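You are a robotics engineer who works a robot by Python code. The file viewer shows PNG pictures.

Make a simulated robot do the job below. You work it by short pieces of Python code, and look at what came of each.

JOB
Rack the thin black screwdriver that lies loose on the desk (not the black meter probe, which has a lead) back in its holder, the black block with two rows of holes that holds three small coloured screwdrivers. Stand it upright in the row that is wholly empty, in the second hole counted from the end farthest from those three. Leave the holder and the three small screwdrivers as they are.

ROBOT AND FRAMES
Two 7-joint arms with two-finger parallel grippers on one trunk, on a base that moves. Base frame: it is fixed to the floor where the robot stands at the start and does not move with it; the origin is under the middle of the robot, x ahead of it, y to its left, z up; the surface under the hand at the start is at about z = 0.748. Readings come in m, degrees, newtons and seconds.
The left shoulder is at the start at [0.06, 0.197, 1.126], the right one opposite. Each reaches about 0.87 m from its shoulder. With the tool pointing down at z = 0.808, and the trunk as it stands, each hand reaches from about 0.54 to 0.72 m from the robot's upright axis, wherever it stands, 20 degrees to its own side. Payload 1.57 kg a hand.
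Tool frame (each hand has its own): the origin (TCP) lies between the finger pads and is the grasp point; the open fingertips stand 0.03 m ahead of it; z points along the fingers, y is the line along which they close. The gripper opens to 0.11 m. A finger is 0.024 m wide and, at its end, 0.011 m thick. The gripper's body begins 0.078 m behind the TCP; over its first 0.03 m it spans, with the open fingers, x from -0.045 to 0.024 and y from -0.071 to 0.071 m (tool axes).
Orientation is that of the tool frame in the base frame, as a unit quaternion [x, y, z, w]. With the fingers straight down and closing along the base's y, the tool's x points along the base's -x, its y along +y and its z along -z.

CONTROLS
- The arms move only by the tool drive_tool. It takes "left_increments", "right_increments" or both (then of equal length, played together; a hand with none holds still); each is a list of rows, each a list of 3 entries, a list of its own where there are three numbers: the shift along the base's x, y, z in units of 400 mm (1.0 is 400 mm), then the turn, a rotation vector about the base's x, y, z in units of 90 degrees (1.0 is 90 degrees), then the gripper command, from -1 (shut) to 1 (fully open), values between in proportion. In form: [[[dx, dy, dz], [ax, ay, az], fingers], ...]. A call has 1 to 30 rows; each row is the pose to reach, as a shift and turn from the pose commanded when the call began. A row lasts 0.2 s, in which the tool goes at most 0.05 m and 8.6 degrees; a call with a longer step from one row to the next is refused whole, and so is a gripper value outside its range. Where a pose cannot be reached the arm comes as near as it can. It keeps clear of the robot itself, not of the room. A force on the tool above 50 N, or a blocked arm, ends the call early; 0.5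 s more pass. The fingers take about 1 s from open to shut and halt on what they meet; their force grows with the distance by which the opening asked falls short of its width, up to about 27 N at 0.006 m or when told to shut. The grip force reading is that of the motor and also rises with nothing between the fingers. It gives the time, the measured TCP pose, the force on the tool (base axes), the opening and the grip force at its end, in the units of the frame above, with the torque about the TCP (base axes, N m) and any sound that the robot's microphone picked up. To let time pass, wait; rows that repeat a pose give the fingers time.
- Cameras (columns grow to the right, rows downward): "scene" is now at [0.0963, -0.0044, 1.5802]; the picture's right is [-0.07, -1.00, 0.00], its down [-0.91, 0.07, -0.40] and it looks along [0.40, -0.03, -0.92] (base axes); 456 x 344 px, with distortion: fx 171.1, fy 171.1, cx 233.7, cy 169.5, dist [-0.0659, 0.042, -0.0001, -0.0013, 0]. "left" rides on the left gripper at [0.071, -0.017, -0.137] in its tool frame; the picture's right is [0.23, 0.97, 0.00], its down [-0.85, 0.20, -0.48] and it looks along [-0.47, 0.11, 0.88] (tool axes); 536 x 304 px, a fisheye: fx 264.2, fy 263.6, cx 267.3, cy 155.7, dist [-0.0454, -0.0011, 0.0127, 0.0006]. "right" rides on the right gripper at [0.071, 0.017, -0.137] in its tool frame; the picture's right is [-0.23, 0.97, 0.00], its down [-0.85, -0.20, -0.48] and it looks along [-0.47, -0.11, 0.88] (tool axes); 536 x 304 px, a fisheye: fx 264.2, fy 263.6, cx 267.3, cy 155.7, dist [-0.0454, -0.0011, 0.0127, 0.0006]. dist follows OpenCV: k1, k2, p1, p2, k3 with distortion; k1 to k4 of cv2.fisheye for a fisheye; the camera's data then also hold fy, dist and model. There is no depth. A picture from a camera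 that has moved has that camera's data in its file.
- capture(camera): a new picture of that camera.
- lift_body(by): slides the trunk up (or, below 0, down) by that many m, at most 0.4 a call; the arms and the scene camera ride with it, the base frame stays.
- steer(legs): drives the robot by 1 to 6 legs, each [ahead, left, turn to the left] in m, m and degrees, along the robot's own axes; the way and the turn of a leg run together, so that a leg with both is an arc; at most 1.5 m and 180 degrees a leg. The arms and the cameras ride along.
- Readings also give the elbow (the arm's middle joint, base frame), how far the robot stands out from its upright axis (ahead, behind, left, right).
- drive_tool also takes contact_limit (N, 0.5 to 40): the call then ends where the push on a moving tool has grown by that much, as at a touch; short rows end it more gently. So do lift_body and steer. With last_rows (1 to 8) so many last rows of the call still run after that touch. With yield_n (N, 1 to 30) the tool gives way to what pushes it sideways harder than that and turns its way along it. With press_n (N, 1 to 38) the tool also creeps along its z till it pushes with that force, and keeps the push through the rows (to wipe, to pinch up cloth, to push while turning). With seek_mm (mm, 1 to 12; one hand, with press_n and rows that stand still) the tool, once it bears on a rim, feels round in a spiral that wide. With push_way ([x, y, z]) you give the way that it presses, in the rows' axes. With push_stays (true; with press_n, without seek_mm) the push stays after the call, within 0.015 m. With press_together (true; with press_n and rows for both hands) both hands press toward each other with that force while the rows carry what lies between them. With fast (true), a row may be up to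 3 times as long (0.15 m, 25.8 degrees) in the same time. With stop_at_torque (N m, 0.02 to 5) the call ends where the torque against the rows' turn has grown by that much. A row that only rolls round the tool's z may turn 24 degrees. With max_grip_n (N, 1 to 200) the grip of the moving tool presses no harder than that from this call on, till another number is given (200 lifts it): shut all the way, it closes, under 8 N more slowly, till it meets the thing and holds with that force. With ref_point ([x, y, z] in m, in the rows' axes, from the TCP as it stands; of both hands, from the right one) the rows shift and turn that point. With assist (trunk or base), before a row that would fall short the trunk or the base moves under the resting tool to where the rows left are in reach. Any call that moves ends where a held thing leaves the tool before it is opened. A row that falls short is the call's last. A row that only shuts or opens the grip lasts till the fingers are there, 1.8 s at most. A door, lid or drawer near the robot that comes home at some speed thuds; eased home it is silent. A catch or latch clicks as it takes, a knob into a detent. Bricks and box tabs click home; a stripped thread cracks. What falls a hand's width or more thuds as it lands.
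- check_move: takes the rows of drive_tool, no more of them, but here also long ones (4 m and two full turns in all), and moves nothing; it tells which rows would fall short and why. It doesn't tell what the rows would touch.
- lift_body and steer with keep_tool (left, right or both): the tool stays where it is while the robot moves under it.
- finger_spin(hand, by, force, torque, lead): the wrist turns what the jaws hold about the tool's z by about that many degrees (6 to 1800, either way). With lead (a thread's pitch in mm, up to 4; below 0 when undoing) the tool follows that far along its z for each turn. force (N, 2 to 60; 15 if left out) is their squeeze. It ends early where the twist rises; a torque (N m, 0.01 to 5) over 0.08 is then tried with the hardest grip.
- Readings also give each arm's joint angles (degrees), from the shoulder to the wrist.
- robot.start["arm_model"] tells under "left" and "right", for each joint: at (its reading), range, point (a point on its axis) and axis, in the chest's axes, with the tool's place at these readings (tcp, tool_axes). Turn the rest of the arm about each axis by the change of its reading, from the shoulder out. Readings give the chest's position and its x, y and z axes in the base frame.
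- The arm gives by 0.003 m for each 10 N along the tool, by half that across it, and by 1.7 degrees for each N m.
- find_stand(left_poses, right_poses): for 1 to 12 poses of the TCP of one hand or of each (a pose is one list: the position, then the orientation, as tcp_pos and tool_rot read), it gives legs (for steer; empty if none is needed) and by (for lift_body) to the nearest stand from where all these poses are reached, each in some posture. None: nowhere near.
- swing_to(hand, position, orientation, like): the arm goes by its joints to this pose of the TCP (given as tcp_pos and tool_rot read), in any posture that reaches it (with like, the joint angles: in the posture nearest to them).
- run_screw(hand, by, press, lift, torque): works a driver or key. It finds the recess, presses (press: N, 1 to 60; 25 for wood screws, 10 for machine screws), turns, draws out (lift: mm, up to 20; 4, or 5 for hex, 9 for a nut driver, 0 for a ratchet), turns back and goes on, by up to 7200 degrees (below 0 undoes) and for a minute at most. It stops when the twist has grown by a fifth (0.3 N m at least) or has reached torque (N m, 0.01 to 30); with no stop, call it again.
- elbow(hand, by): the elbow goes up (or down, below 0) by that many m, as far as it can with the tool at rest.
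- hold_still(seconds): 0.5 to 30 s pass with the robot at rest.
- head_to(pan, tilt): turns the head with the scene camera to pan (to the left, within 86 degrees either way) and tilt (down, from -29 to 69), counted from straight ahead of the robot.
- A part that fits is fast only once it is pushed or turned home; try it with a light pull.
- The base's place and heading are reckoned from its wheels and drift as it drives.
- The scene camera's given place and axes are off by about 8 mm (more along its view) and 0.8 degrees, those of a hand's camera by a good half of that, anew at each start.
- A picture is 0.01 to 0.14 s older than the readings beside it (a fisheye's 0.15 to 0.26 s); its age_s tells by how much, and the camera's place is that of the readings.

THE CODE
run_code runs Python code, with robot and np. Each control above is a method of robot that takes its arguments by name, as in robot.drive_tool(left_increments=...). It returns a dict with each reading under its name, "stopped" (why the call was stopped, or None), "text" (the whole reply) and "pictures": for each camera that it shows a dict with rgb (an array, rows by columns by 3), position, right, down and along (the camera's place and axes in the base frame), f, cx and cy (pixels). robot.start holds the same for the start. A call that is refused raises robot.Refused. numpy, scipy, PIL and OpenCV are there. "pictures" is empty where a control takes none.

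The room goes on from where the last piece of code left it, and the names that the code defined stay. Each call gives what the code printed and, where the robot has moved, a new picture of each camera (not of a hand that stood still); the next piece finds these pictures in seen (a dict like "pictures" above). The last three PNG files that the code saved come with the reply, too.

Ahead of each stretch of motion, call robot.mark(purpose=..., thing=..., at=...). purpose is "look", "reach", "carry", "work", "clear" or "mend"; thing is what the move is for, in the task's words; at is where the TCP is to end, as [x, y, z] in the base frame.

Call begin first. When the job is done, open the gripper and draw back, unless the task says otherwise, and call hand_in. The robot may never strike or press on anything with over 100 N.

Request:
begin()

```text
The code runs in /workdir/runs/start0.
time_s: 0.0
left_tcp_pos: [0.4754, 0.2124, 1.0624]
left_tool_rot: [0.0, 1.0, 0.001, 0.0]
left_force: [0.0, -0.3, 0.4]
left_torque: [0.0, 0.0, 0.0]
left_gripper_width: 0.1104
left_grip_force: 0.2
left_joint angles: [2.3, 16.5, 0.3, 100.0, -0.1, 63.5, -2.0]
left_elbow: [0.183, 0.2029, 1.4134]
right_tcp_pos: [0.4153, -0.1742, 1.019]
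right_tool_rot: [0.001, 1.0, 0.0, -0.001]
right_force: [0.0, -0.3, 0.0]
right_torque: [-0.02, -0.01, 0.03]
right_gripper_width: 0.1102
right_grip_force: 0.0
right_joint angles: [-2.4, 9.9, 1.4, 118.3, -0.3, 51.8, 3.9]
right_elbow: [0.1466, -0.1916, 1.426]
trunk travel left (down, up): [-0.621, 0.369]
robot x, y, heading: [-0.0011, -0.0003, 0.2]
stands out: [0.522, 0.312, 0.302, 0.297]
chest position: [0.0018, 0.0002, 1.1253]
chest axes: [[1.0, 0.0, -0.0019], [0.0, 1.0, -0.0001], [0.0019, 0.0001, 1.0]]
head pan, tilt: [-4.2, 66.2]
at 0 s; pictures: scene, right, left
```

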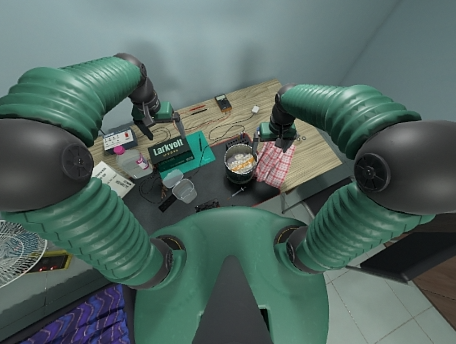

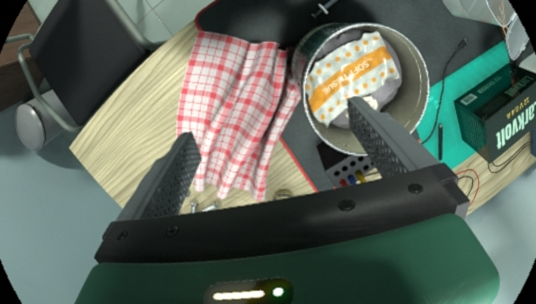

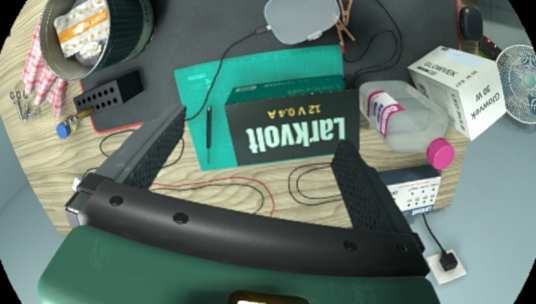

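```python
from PIL import Image
import cv2
print(robot.start.keys())
P=robot.start['pictures']
for k,v in P.items():
    print(k,{a:b for a,b in v.items() if a!='rgb'})
def up(img,name,box=None,s=3):
    im=Image.fromarray(img)
    if box: im=im.crop(box)
    im=im.resize((int(im.width*s),int(im.height*s)),Image.BICUBIC); im.save(name)
up(P['scene']['rgb'],'a.png',(80,60,340,240),5)
up(P['left']['rgb'],'b.png',None,3)
up(P['right']['rgb'],'c.png',None,3)
print(robot.start['arm_model'])
```

```text
dict_keys(['stopped', 'text', 'time_s', 'left_tcp_pos', 'left_tool_rot', 'left_force', 'left_torque', 'left_gripper_width', 'left_grip_force', 'left_joint angles', 'left_elbow', 'right_tcp_pos', 'right_tool_rot', 'right_force', 'right_torque', 'right_gripper_width', 'right_grip_force', 'right_joint angles', 'right_elbow', 'trunk travel left (down, up)', 'robot x, y, heading', 'stands out', 'chest position', 'chest axes', 'head pan, tilt', 'pictures', 'arm_model'])
scene {'position': array([ 0.0963, -0.0044,  1.5802]), 'right': array([-7.300e-02, -9.973e-01,  3.000e-04]), 'down': array([-0.9135,  0.0668, -0.4014]), 'along': array([ 0.4003, -0.0295, -0.9159]), 'f': 171.1, 'cx': 233.7, 'cy': 169.5, 'fy': 171.1, 'dist': array([-0.0659,  0.042 , -0.0001, -0.0013,  0.    ]), 'model': 'radial', 'age_s': 0.022}
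right {'position': array([ 0.3415, -0.1582,  1.1559]), 'right': array([2.291e-01, 9.734e-01, 3.000e-04]), 'down': array([ 0.8546, -0.2013,  0.4787]), 'along': array([ 0.466 , -0.1094, -0.878 ]), 'f': 264.2, 'cx': 267.3, 'cy': 155.7, 'fy': 263.6, 'dist': array([-0.0454, -0.0011,  0.0127,  0.0006]), 'model': 'fisheye', 'age_s': 0.175}
left {'position': array([0.4052, 0.1961, 1.2008]), 'right': array([-2.273e-01,  9.738e-01,  5.000e-04]), 'down': array([0.8551, 0.1994, 0.4786]), 'along': array([ 0.466 ,  0.1092, -0.8781]), 'f': 264.2, 'cx': 267.3, 'cy': 155.7, 'fy': 263.6, 'dist': array([-0.0454, -0.0011,  0.0127,  0.0006]), 'model': 'fisheye', 'age_s': 0.204}
{'left': {'at': [2.26, 16.47, 0.25, 100.02, -0.08, 63.47, -1.99], 'range': [[-129.0, 129.0], [-18.0, 155.0], [-147.0, 147.0], [2.0, 147.0], [-164.0, 164.0], [-115.0, 115.0], [-172.0, 172.0]], 'point': [[0.058, 0.1971, -0.0989], [0.0578, 0.1971, 0.0011], [0.084, 0.1981, 0.0905], [0.1793, 0.2017, 0.2892], [0.2837, 0.2054, 0.277], [0.472, 0.2119, 0.1835], [0.4722, 0.2119, 0.1135]], 'axis': [[-0.0019, -0.0001, 1.0], [-0.0395, 0.9992, 0.0], [-0.2814, -0.0111, -0.9595], [-0.0353, 0.9994, -0.0012], [-0.8954, -0.0311, 0.4442], [-0.0346, 0.9994, 0.0], [-0.0028, -0.0001, 1.0]], 'slides': [False, False, False, False, False, False, False], 'tcp': [0.4727, 0.2119, -0.0595], 'tool_axes': [[-1.0, 0.0, -0.0028], [0.0, 1.0, 0.0001], [0.0028, 0.0001, -1.0]]}, 'right': {'at': [-2.36, 9.86, 1.38, 118.33, -0.28, 51.76, 3.89], 'range': [[-129.0, 129.0], [-18.0, 155.0], [-147.0, 147.0], [2.0, 147.0], [-164.0, 164.0], [-115.0, 115.0], [-172.0, 172.0]], 'point': [[0.058, -0.1973, -0.0989], [0.0578, -0.1973, 0.0011], [0.0736, -0.1967, 0.0929], [0.1453, -0.1929, 0.3012], [0.2449, -0.1863, 0.2681], [0.4101, -0.175, 0.1383], [0.4103, -0.175, 0.0683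]], 'axis': [[0.0019, 0.0001, -1.0], [-0.0411, 0.9992, 0.0], [0.1692, 0.0069, 0.9856], [-0.0649, 0.9979, 0.0041], [0.7854, 0.0536, -0.6167], [-0.0679, 0.9977, 0.0003], [0.0029, 0.0005, -1.0]], 'slides': [False, False, False, False, False, False, False], 'tcp': [0.4108, -0.1749, -0.1047], 'tool_axes': [[-1.0, 0.0, -0.0029], [0.0, 1.0, 0.0005], [0.0029, 0.0005, -1.0]]}}
at 0 s; pictures: a.png, b.png, c.png
```

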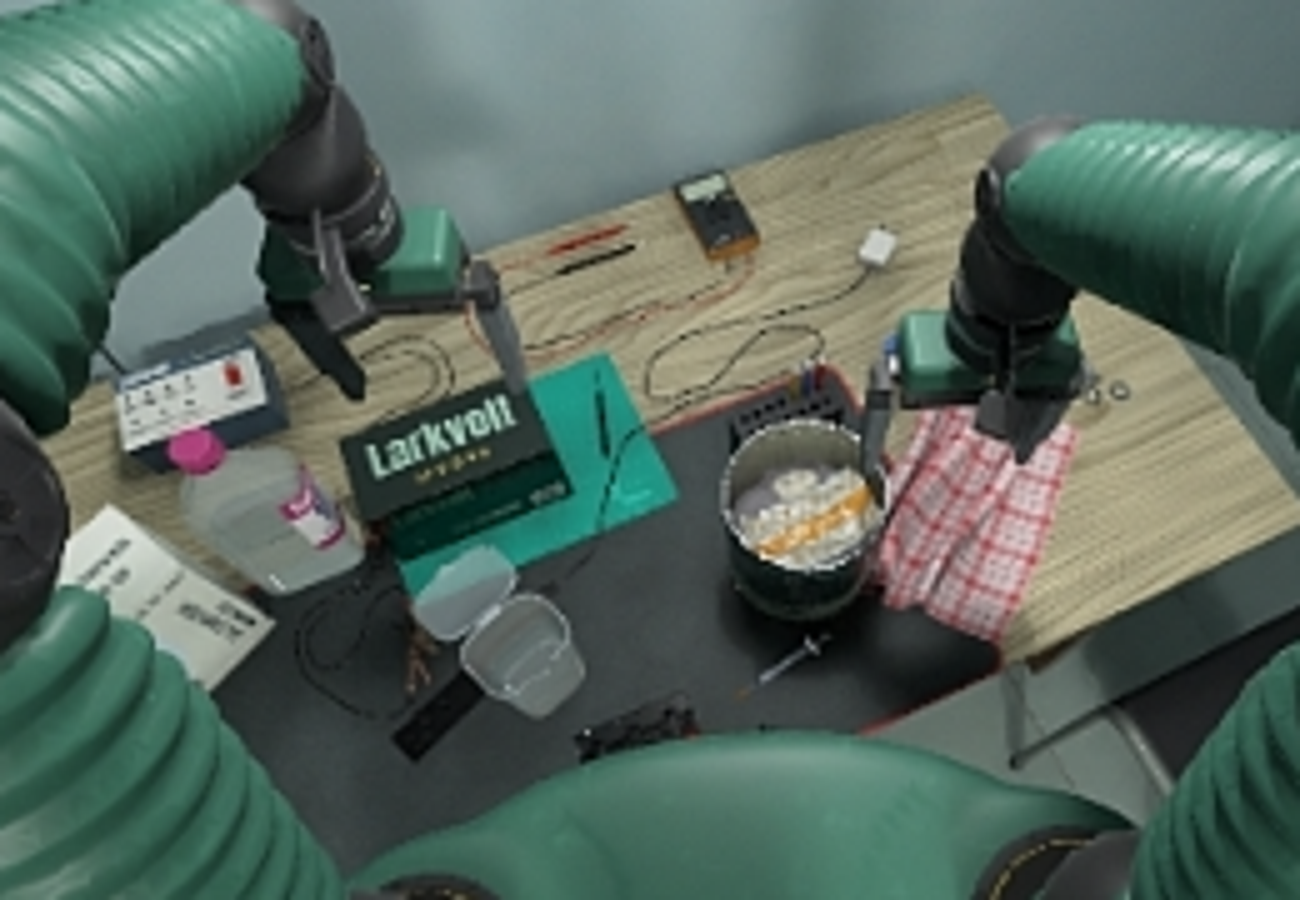

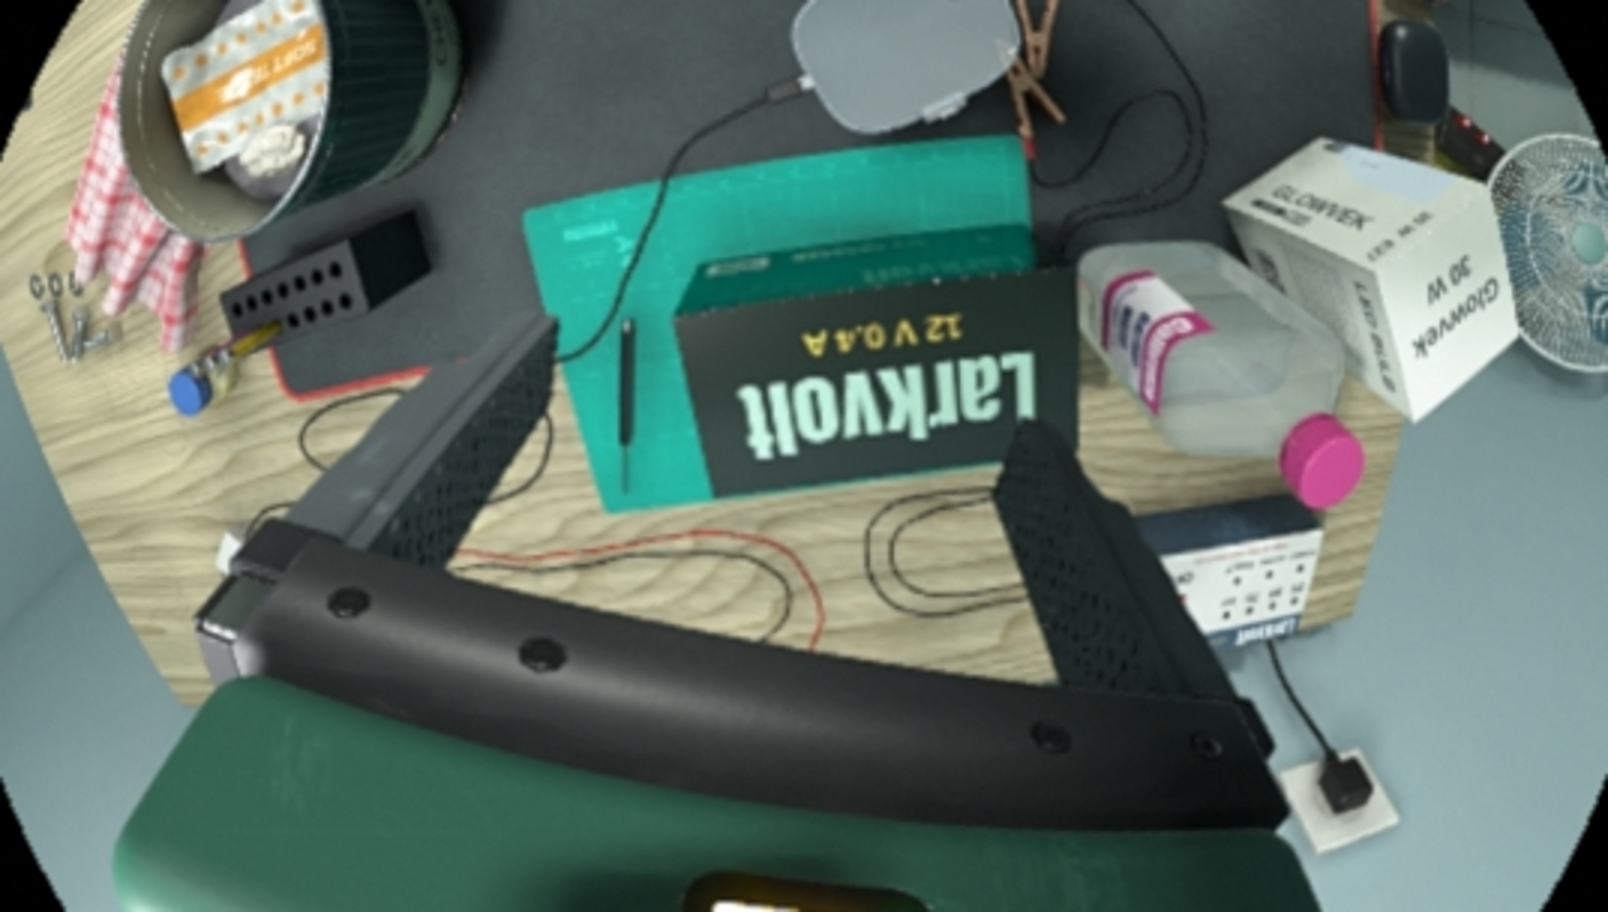

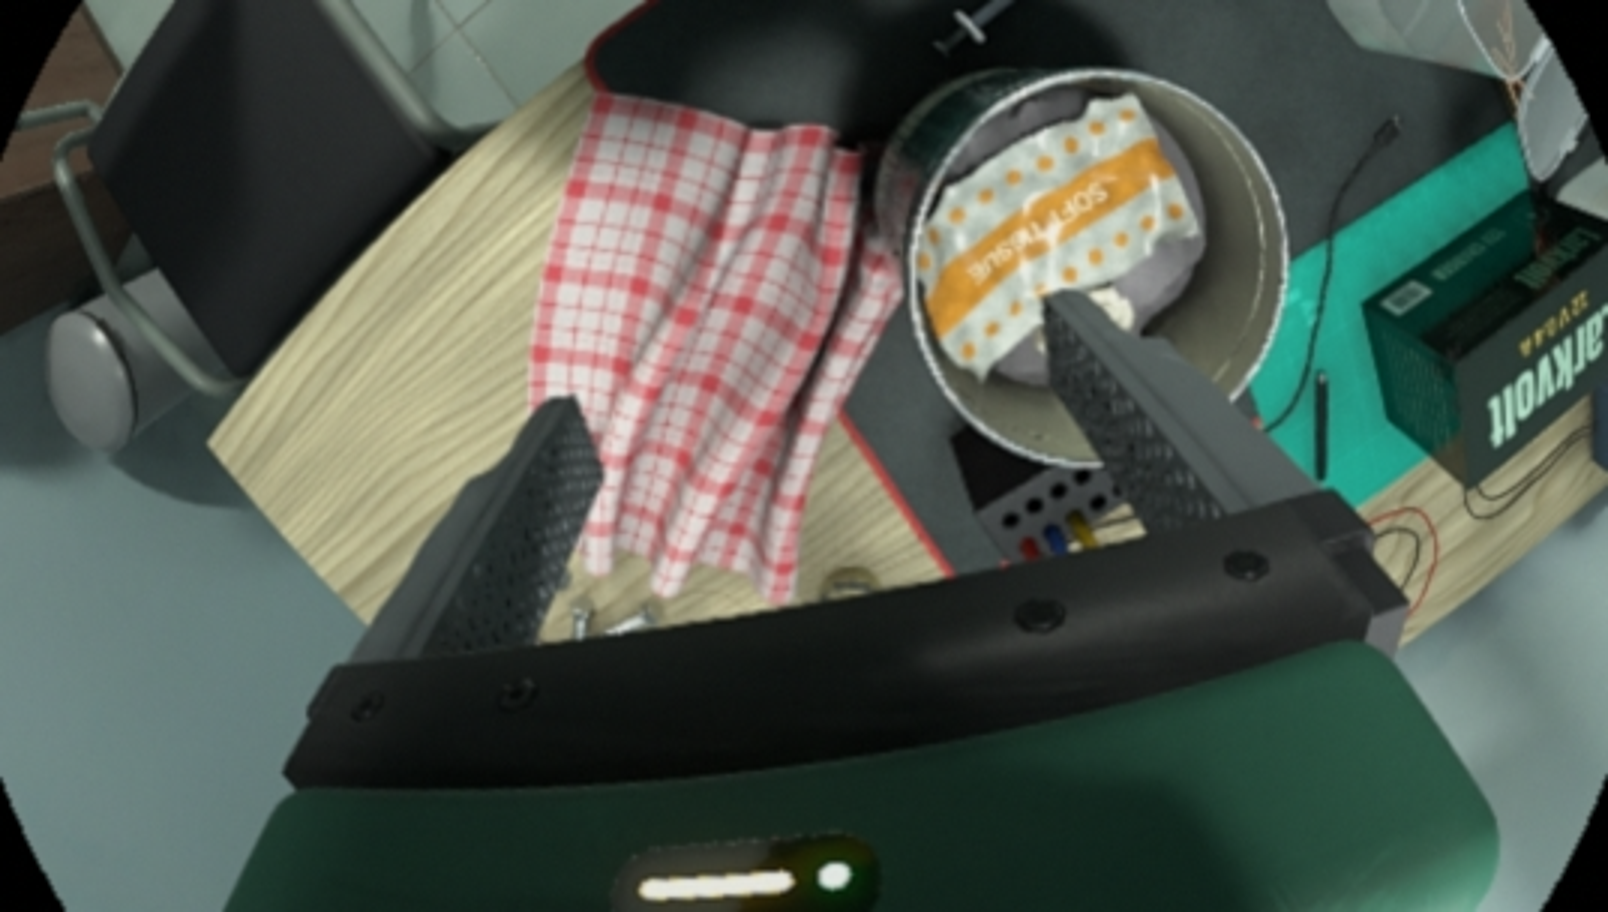

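```python
from scipy.spatial.transform import Rotation as Rot
def KD(c):
    K=np.array([[c['f'],0,c['cx']],[0,c.get('fy',c['f']),c['cy']],[0,0,1.]]);return K,np.array(c['dist'],float)
def Rc(c):
    R=np.array([c['right'],c['down'],c['along']],float).T
    u,s,vt=np.linalg.svd(R);return u@vt
def ray(c,u,v):
    K,D=KD(c);p=np.array([[[u,v]]],float)
    if c['model']=='fisheye': n=cv2.fisheye.undistortPoints(p,K,D)[0,0]
    else: n=cv2.undistortPointsIter(p,K,D,None,None,(3,100,1e-9))[0,0]
    d=Rc(c)@np.array([n[0],n[1],1.]);return np.array(c['position'],float),d/np.linalg.norm(d)
def onz(c,u,v,z):
    o,d=ray(c,u,v);return o+d*(z-o[2])/d[2]
def proj(c,X):
    X=np.atleast_2d(np.array(X,float));K,D=KD(c)
    Y=(X-np.array(c['position']))@Rc(c)
    if c['model']=='fisheye':
        r=np.hypot(Y[:,0],Y[:,1]);th=np.arctan2(r,Y[:,2]);td=th*(1+D[0]*th**2+D[1]*th**4+D[2]*th**6+D[3]*th**8)
        s=td/np.maximum(r,1e-9);return np.c_[K[0,0]*Y[:,0]*s+K[0,2],K[1,1]*Y[:,1]*s+K[1,2]]
    return cv2.projectPoints(Y.reshape(-1,1,3),np.zeros(3),np.zeros(3),K,D)[0][:,0]
def tri(obs):
    A=np.zeros((3,3));b=np.zeros(3);rs=[ray(*o) for o in obs]
    for o,d in rs:
        M=np.eye(3)-np.outer(d,d);A+=M;b+=M@o
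    X=np.linalg.solve(A,b)
    return X,[float(np.linalg.norm(np.cross(X-o,d))) for o,d in rs]
def zoom(c,name,box,s=8,gamma=1.0,grid=10,pts=None):
    from PIL import ImageDraw
    img=c['rgb'] if isinstance(c,dict) else c
    img=(255*(img/255.)**gamma).clip(0,255).astype(np.uint8)
    im=Image.fromarray(img).crop(box); im=im.resize((im.width*s,im.height*s),Image.BICUBIC)
    d=ImageDraw.Draw(im)
    if grid:
        for u in range((box[0]//grid+1)*grid,box[2],grid):
            x=(u-box[0]+.5)*s; d.line([x,0,x,8],fill=(255,255,0)); d.text((x-8,10),str(u),fill=(255,255,0))
        for v in range((box[1]//grid+1)*grid,box[3],grid):
            y=(v-box[1]+.5)*s; d.line([0,y,8,y],fill=(255,255,0)); d.text((10,y-5),str(v),fill=(255,255,0))
    if pts is not None:
        for u,v in pts:
            x=(u-box[0]+.5)*s;y=(v-box[1]+.5)*s
            d.line([x-4,y,x+4,y],fill=(255,0,0));d.line([x,y-4,x,y+4],fill=(255,0,0))
    im.save(name)
np.set_printoptions(precision=4,suppress=True)
def avg(cam,n=8):
    cs=[robot.capture(camera=cam)['pictures'][cam] for i in range(n)]
    c=dict(cs[-1]);c['rgb']=np.mean([x['rgb'].astype(float) for x in cs],0);return c
S0=avg('scene');L0=avg('left');R0=avg('right')
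zoom(L0,'a.png',(40,50,240,180),7,0.7)
zoom(S0,'b.png',(170,115,280,190),12,0.7)
zoom(R0,'c.png',(290,80,500,200),7,0.7)
```

```text
at 0 s; pictures: a.png, b.png, c.png
```

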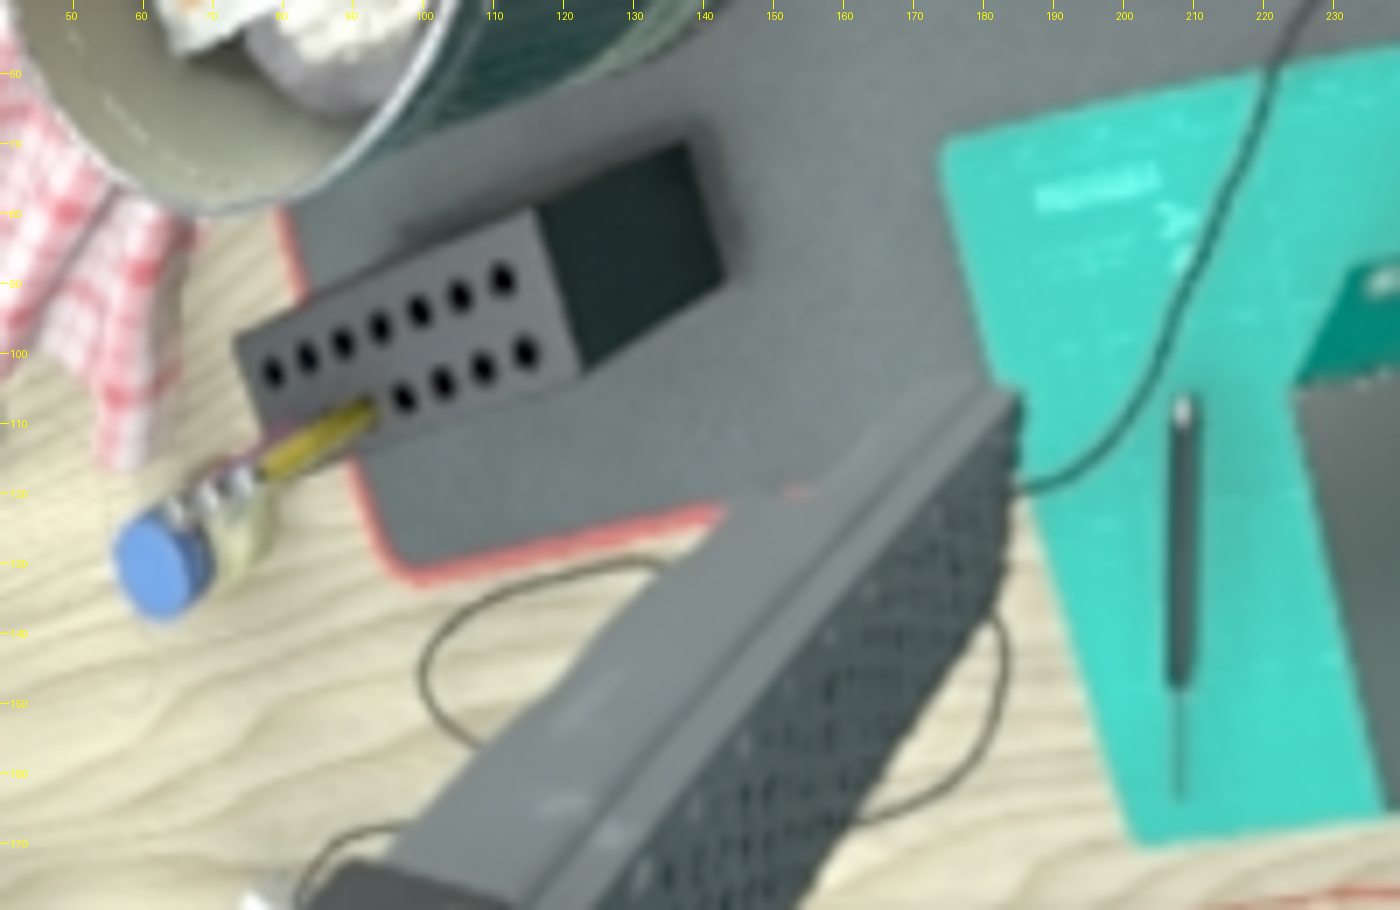

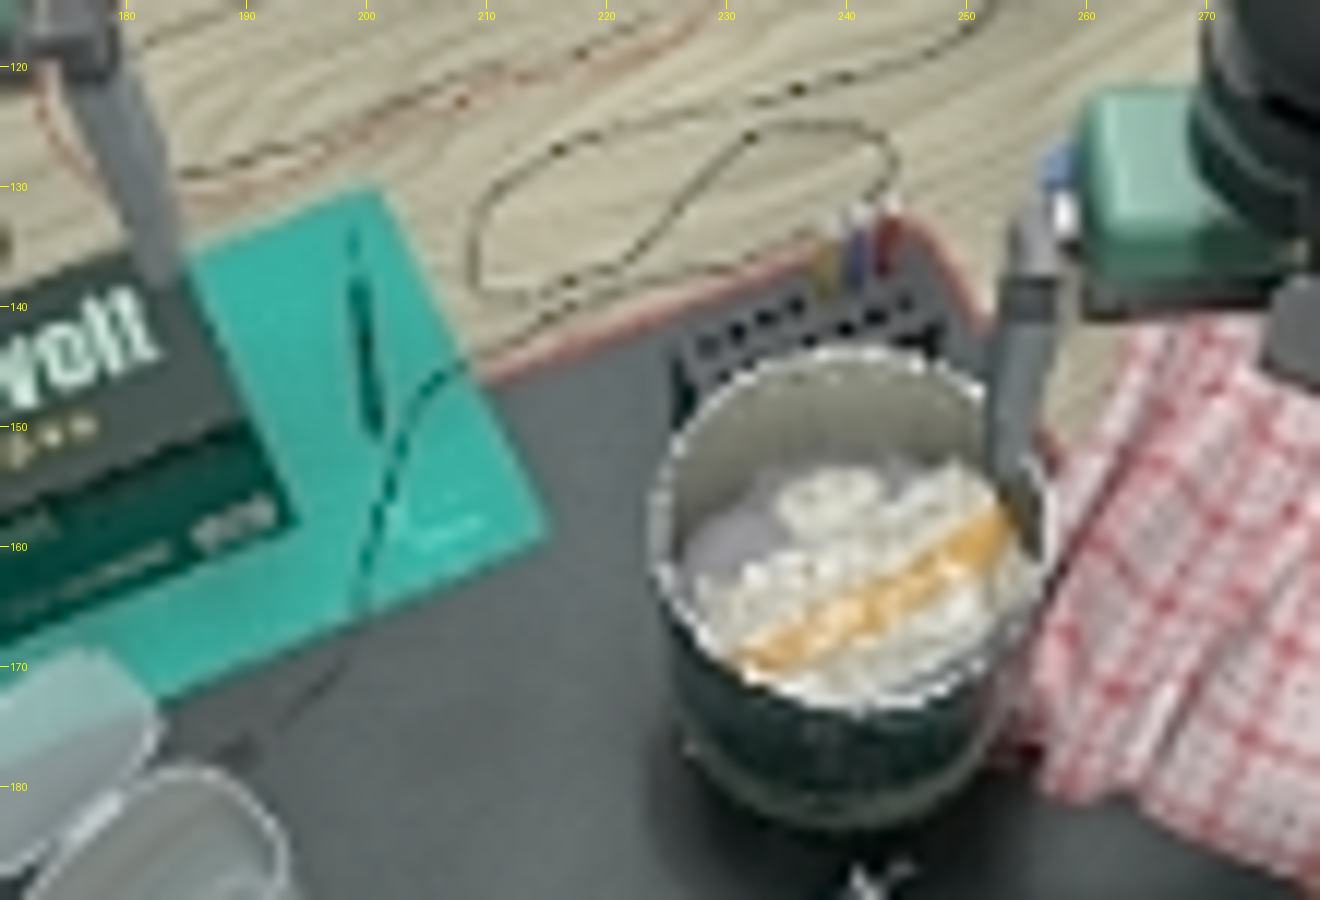

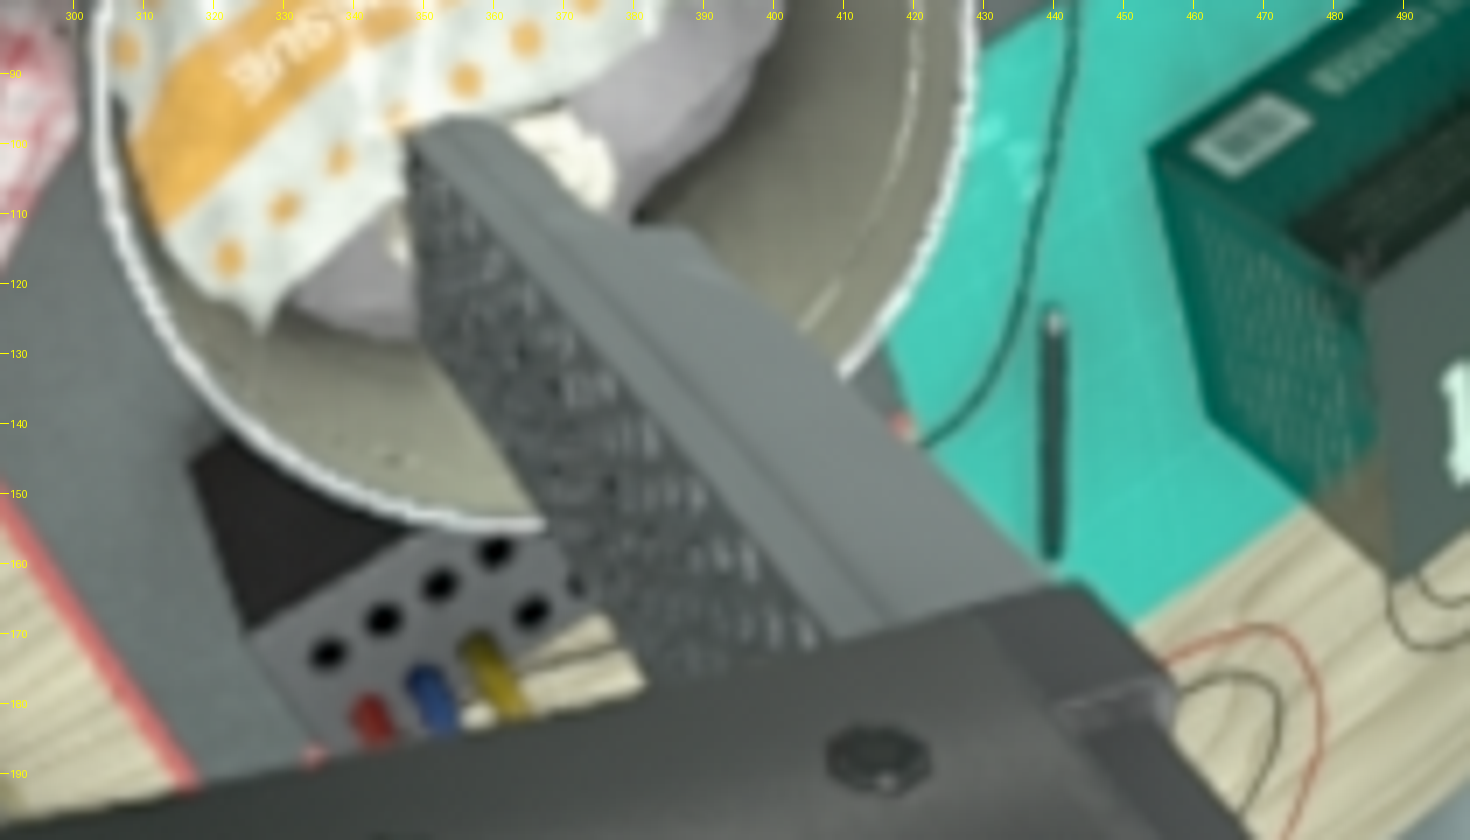

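```python
Lh=[(78.5,102.7),(83.5,100.6),(88.5,98.5),(93.7,96.3),(99.3,94),(105,91.8),(111,89.4)]
Lh2=[(97,106.4),(102.5,104.3),(108.3,102.1),(114.4,100)]
Rh=[(336.2,172.8),(344.2,168),(352.3,163),(360,158.2)]
for a,b in zip(Lh,Rh): print('hole',tri([(L0,*a),(R0,*b)]))
print('hole2',tri([(L0,*Lh2[0]),(R0,365.4,167)]))
print('butt',tri([(L0,208.5,105.5),(R0,440,123.5)]),tri([(L0,208.5,105.5),(R0,440,123.5),(S0,201,151.5)]))
print('handle end',tri([(L0,208,148.5),(R0,439.5,159.5)]))
print('tip',onz(L0,208,164,0.755),onz(S0,199,133,.755))
print('mat corner',tri([(L0,174,70),(S0,215,159.5)]),tri([(L0,201.5,170.5),(S0,200.8,129.7)]))
print('holder corner top',tri([(L0,73,98),(R0,324.5,170)]))
for z in (0.80,0.81):
    print(z,[onz(L0,*p,z) for p in Lh+Lh2])
    print([onz(L0,*p,z) for p in [(73,98),(115.7,79),(122.7,102.7)]])
print('holder base',[onz(L0,*p,.751) for p in [(137.3,69.8),(143,89.7)]],onz(R0,316.5,146,.751))
print('box base',onz(R0,453.5,101,.752),onz(R0,462,138.5,.752),onz(S0,194.5,158,.752),onz(L0,233,87.5,.752))
print('box top',tri([(L0,224.5,105),(R0,484.5,121.5)]),tri([(L0,237.5,165.5),(R0,488.5,162.5)]))
print('blue cap',tri([(L0,62,130),(S0,258.5,128)]))
zoom(L0,'a.png',(0,0,268,152),6,0.7,20)
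zoom(R0,'c.png',(268,0,536,220),5,0.7,20)
```

```text
hole (array([ 0.5671, -0.1062,  0.8352]), [0.003434665026819337, 0.0034346650268192933])
hole (array([ 0.5616, -0.0933,  0.8353]), [0.003363744353396895, 0.003363744353396857])
hole (array([ 0.5557, -0.0803,  0.836 ]), [0.003515318752114839, 0.0035153187521148486])
hole (array([ 0.5502, -0.0679,  0.8362]), [0.003454021375090351, 0.0034540213750901133])
hole2 (array([ 0.5673, -0.0601,  0.8368]), [0.003469172728255684, 0.0034691727282557205])
butt (array([0.5595, 0.1276, 0.7643]), [0.0026437539711748814, 0.0026437539711748263]) (array([0.5621, 0.1314, 0.7681]), [0.004028257025701323, 0.007618379947410869, 0.010423655960181175])
handle end (array([0.6459, 0.138 , 0.7602]), [0.0031753464884770547, 0.0031753464884771328])
tip [0.687  0.1406 0.755 ] [0.7038 0.154  0.755 ]
mat corner (array([0.5032, 0.063 , 0.7917]), [0.001098968801924035, 0.0010989688019239076]) (array([0.6779, 0.1349, 0.8079]), [0.0067513682550770756, 0.0067513682550770174])
holder corner top (array([ 0.5608, -0.1228,  0.8318]), [0.003977368644883701, 0.003977368644883787])
0.8 [array([ 0.5868, -0.1377,  0.8   ]), array([ 0.5806, -0.1235,  0.8   ]), array([ 0.5746, -0.1098,  0.8   ]), array([ 0.5685, -0.0962,  0.8   ]), array([ 0.5623, -0.0821,  0.8   ]), array([ 0.5564, -0.0684,  0.8   ]), array([ 0.5501, -0.0545,  0.8   ]), array([ 0.5877, -0.0882,  0.8   ]), array([ 0.5816, -0.0743,  0.8   ]), array([ 0.5753, -0.0603,  0.8   ]), array([ 0.5693, -0.0462,  0.8   ])]
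[array([ 0.5788, -0.1531,  0.8   ]), array([ 0.5297, -0.0449,  0.8   ]), array([ 0.5718, -0.0275,  0.8   ])]
0.81 [array([ 0.5822, -0.1294,  0.81  ]), array([ 0.5762, -0.1155,  0.81  ]), array([ 0.5704, -0.1022,  0.81  ]), array([ 0.5645, -0.0889,  0.81  ]), array([ 0.5584, -0.0752,  0.81  ]), array([ 0.5526, -0.0618,  0.81  ]), array([ 0.5465, -0.0483,  0.81  ]), array([ 0.5832, -0.0811,  0.81  ]), array([ 0.5772, -0.0676,  0.81  ]), array([ 0.571 , -0.0539,  0.81  ]), array([ 0.5652, -0.0402,  0.81  ])]
[array([ 0.5744, -0.1444,  0.81  ]), array([ 0.5266, -0.0388,  0.81  ]), array([ 0.5676, -0.022 ,  0.81  ])]
holder base [array([ 0.521 , -0.0253,  0.751 ]), array([ 0.5586, -0.0091,  0.751 ])] [ 0.5573 -0.1212  0.751 ]
box base [0.5208 0.1708 0.752 ] [0.6103 0.205  0.752 ] [0.5423 0.1774 0.752 ] [0.5247 0.1628 0.752 ]
box top (array([0.5218, 0.1641, 0.8566]), [0.0019675717919909667, 0.0019675717919910023]) (array([0.6122, 0.1992, 0.8553]), [0.0029029448375664096, 0.00290294483756652])
blue cap (array([ 0.6516, -0.1788,  0.8241]), [0.008728375907943982, 0.00872837590794398])
at 0 s; pictures: a.png, c.png
```

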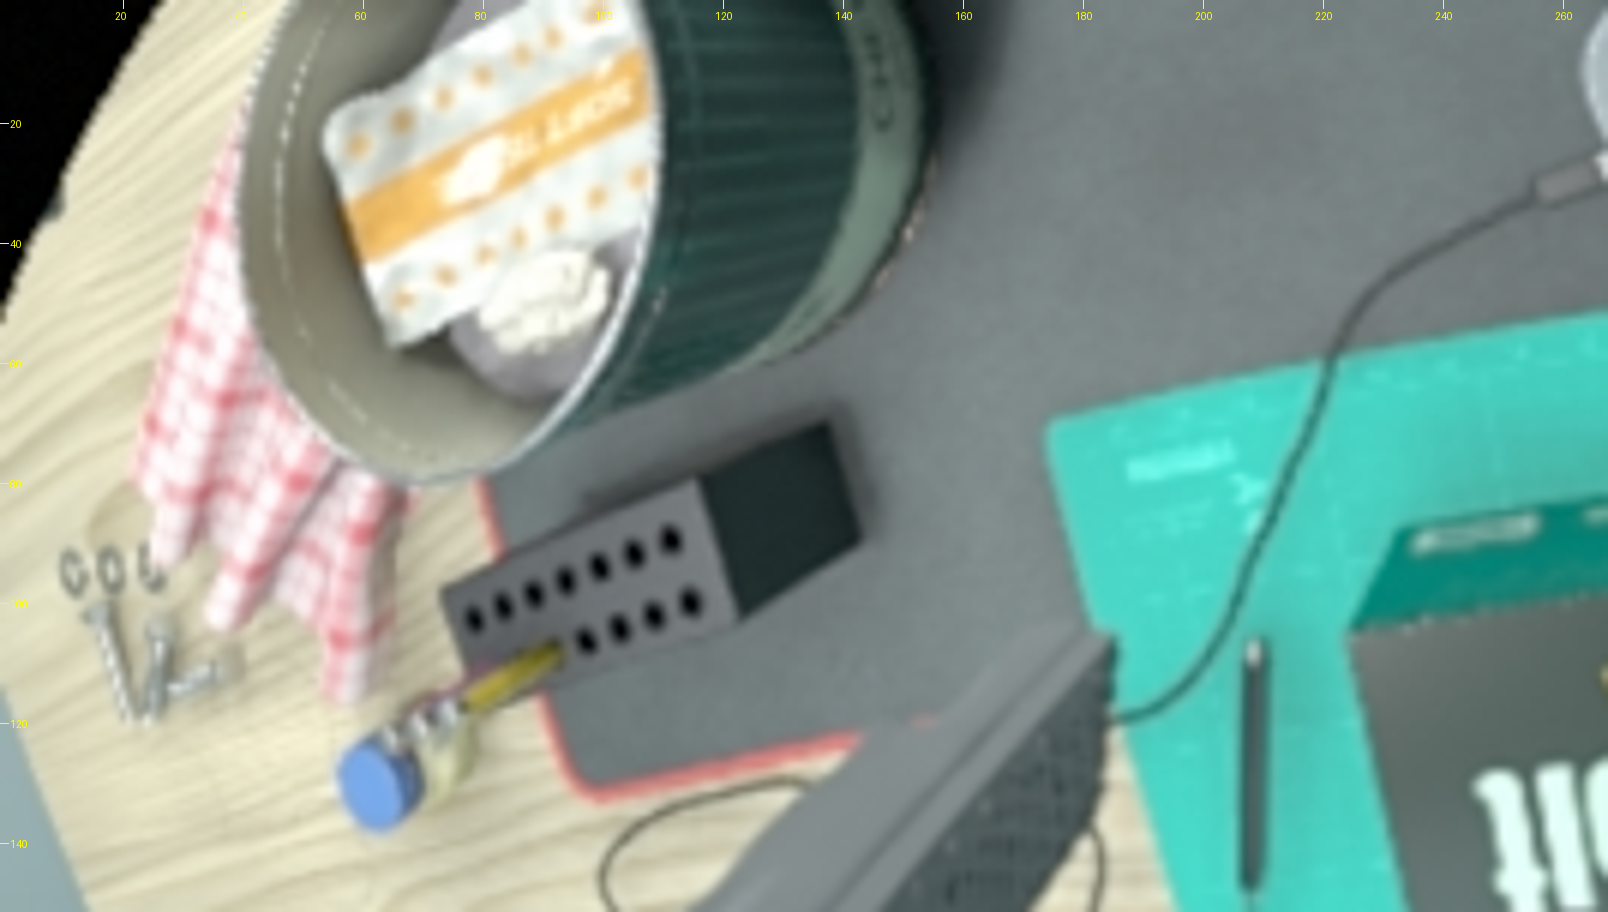

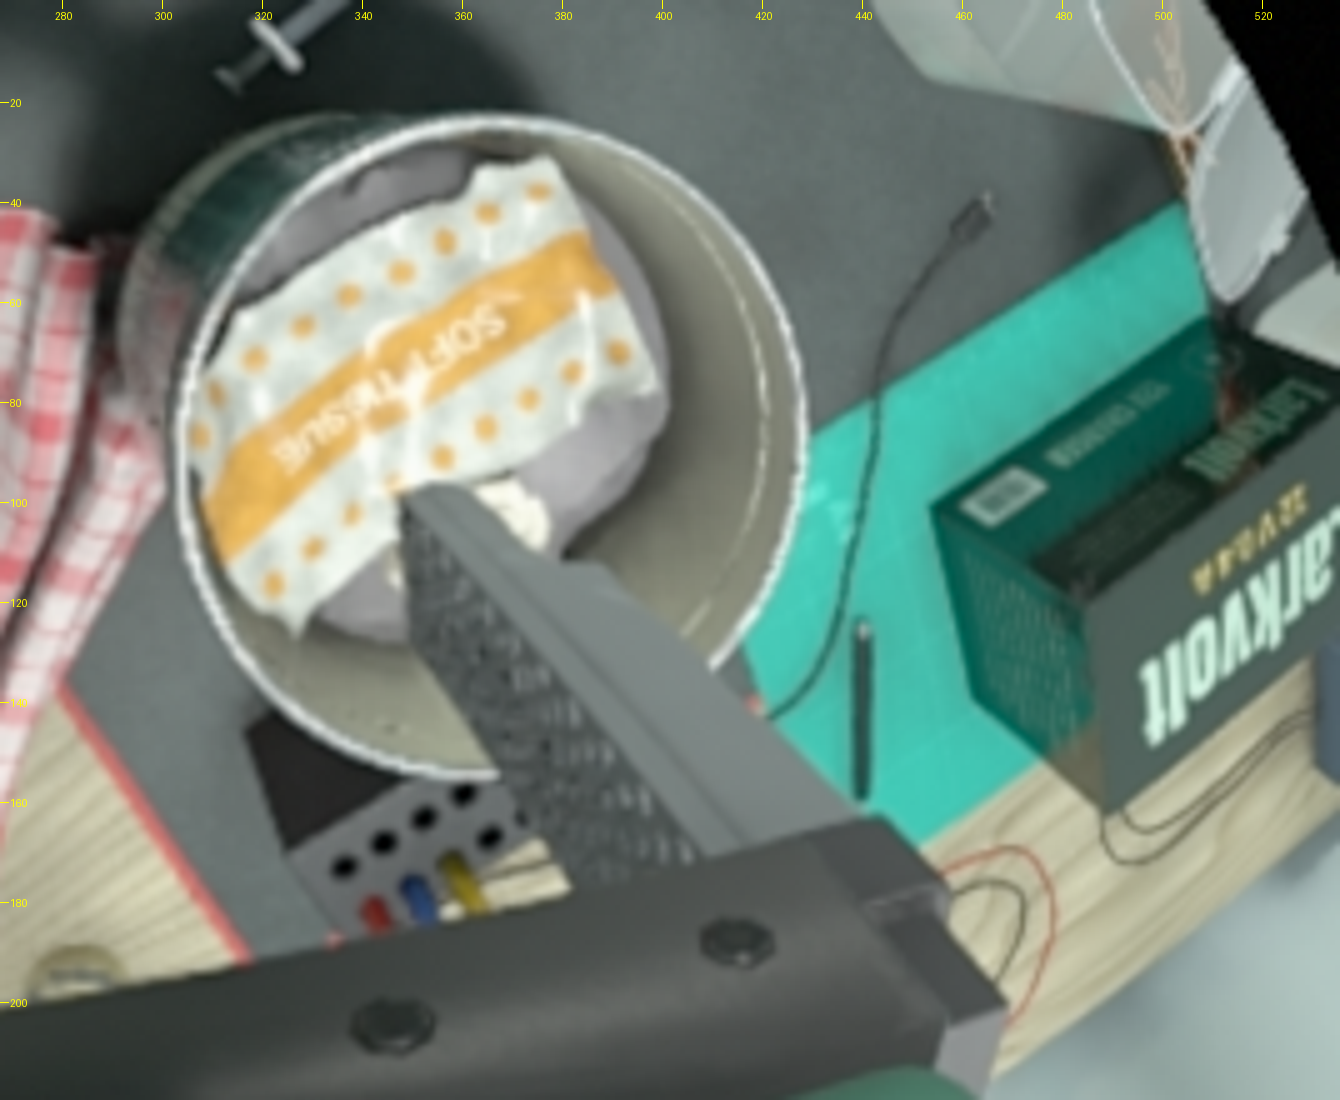

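```python
zoom(L0,'a.png',(50,90,270,260),7,0.55,10)
zoom(L0,'b.png',(280,120,460,304),7,0.55,10)
zoom(S0,'c.png',(110,80,270,220),9,0.7,10)
```

```text
at 0 s; pictures: a.png, b.png, c.png
```

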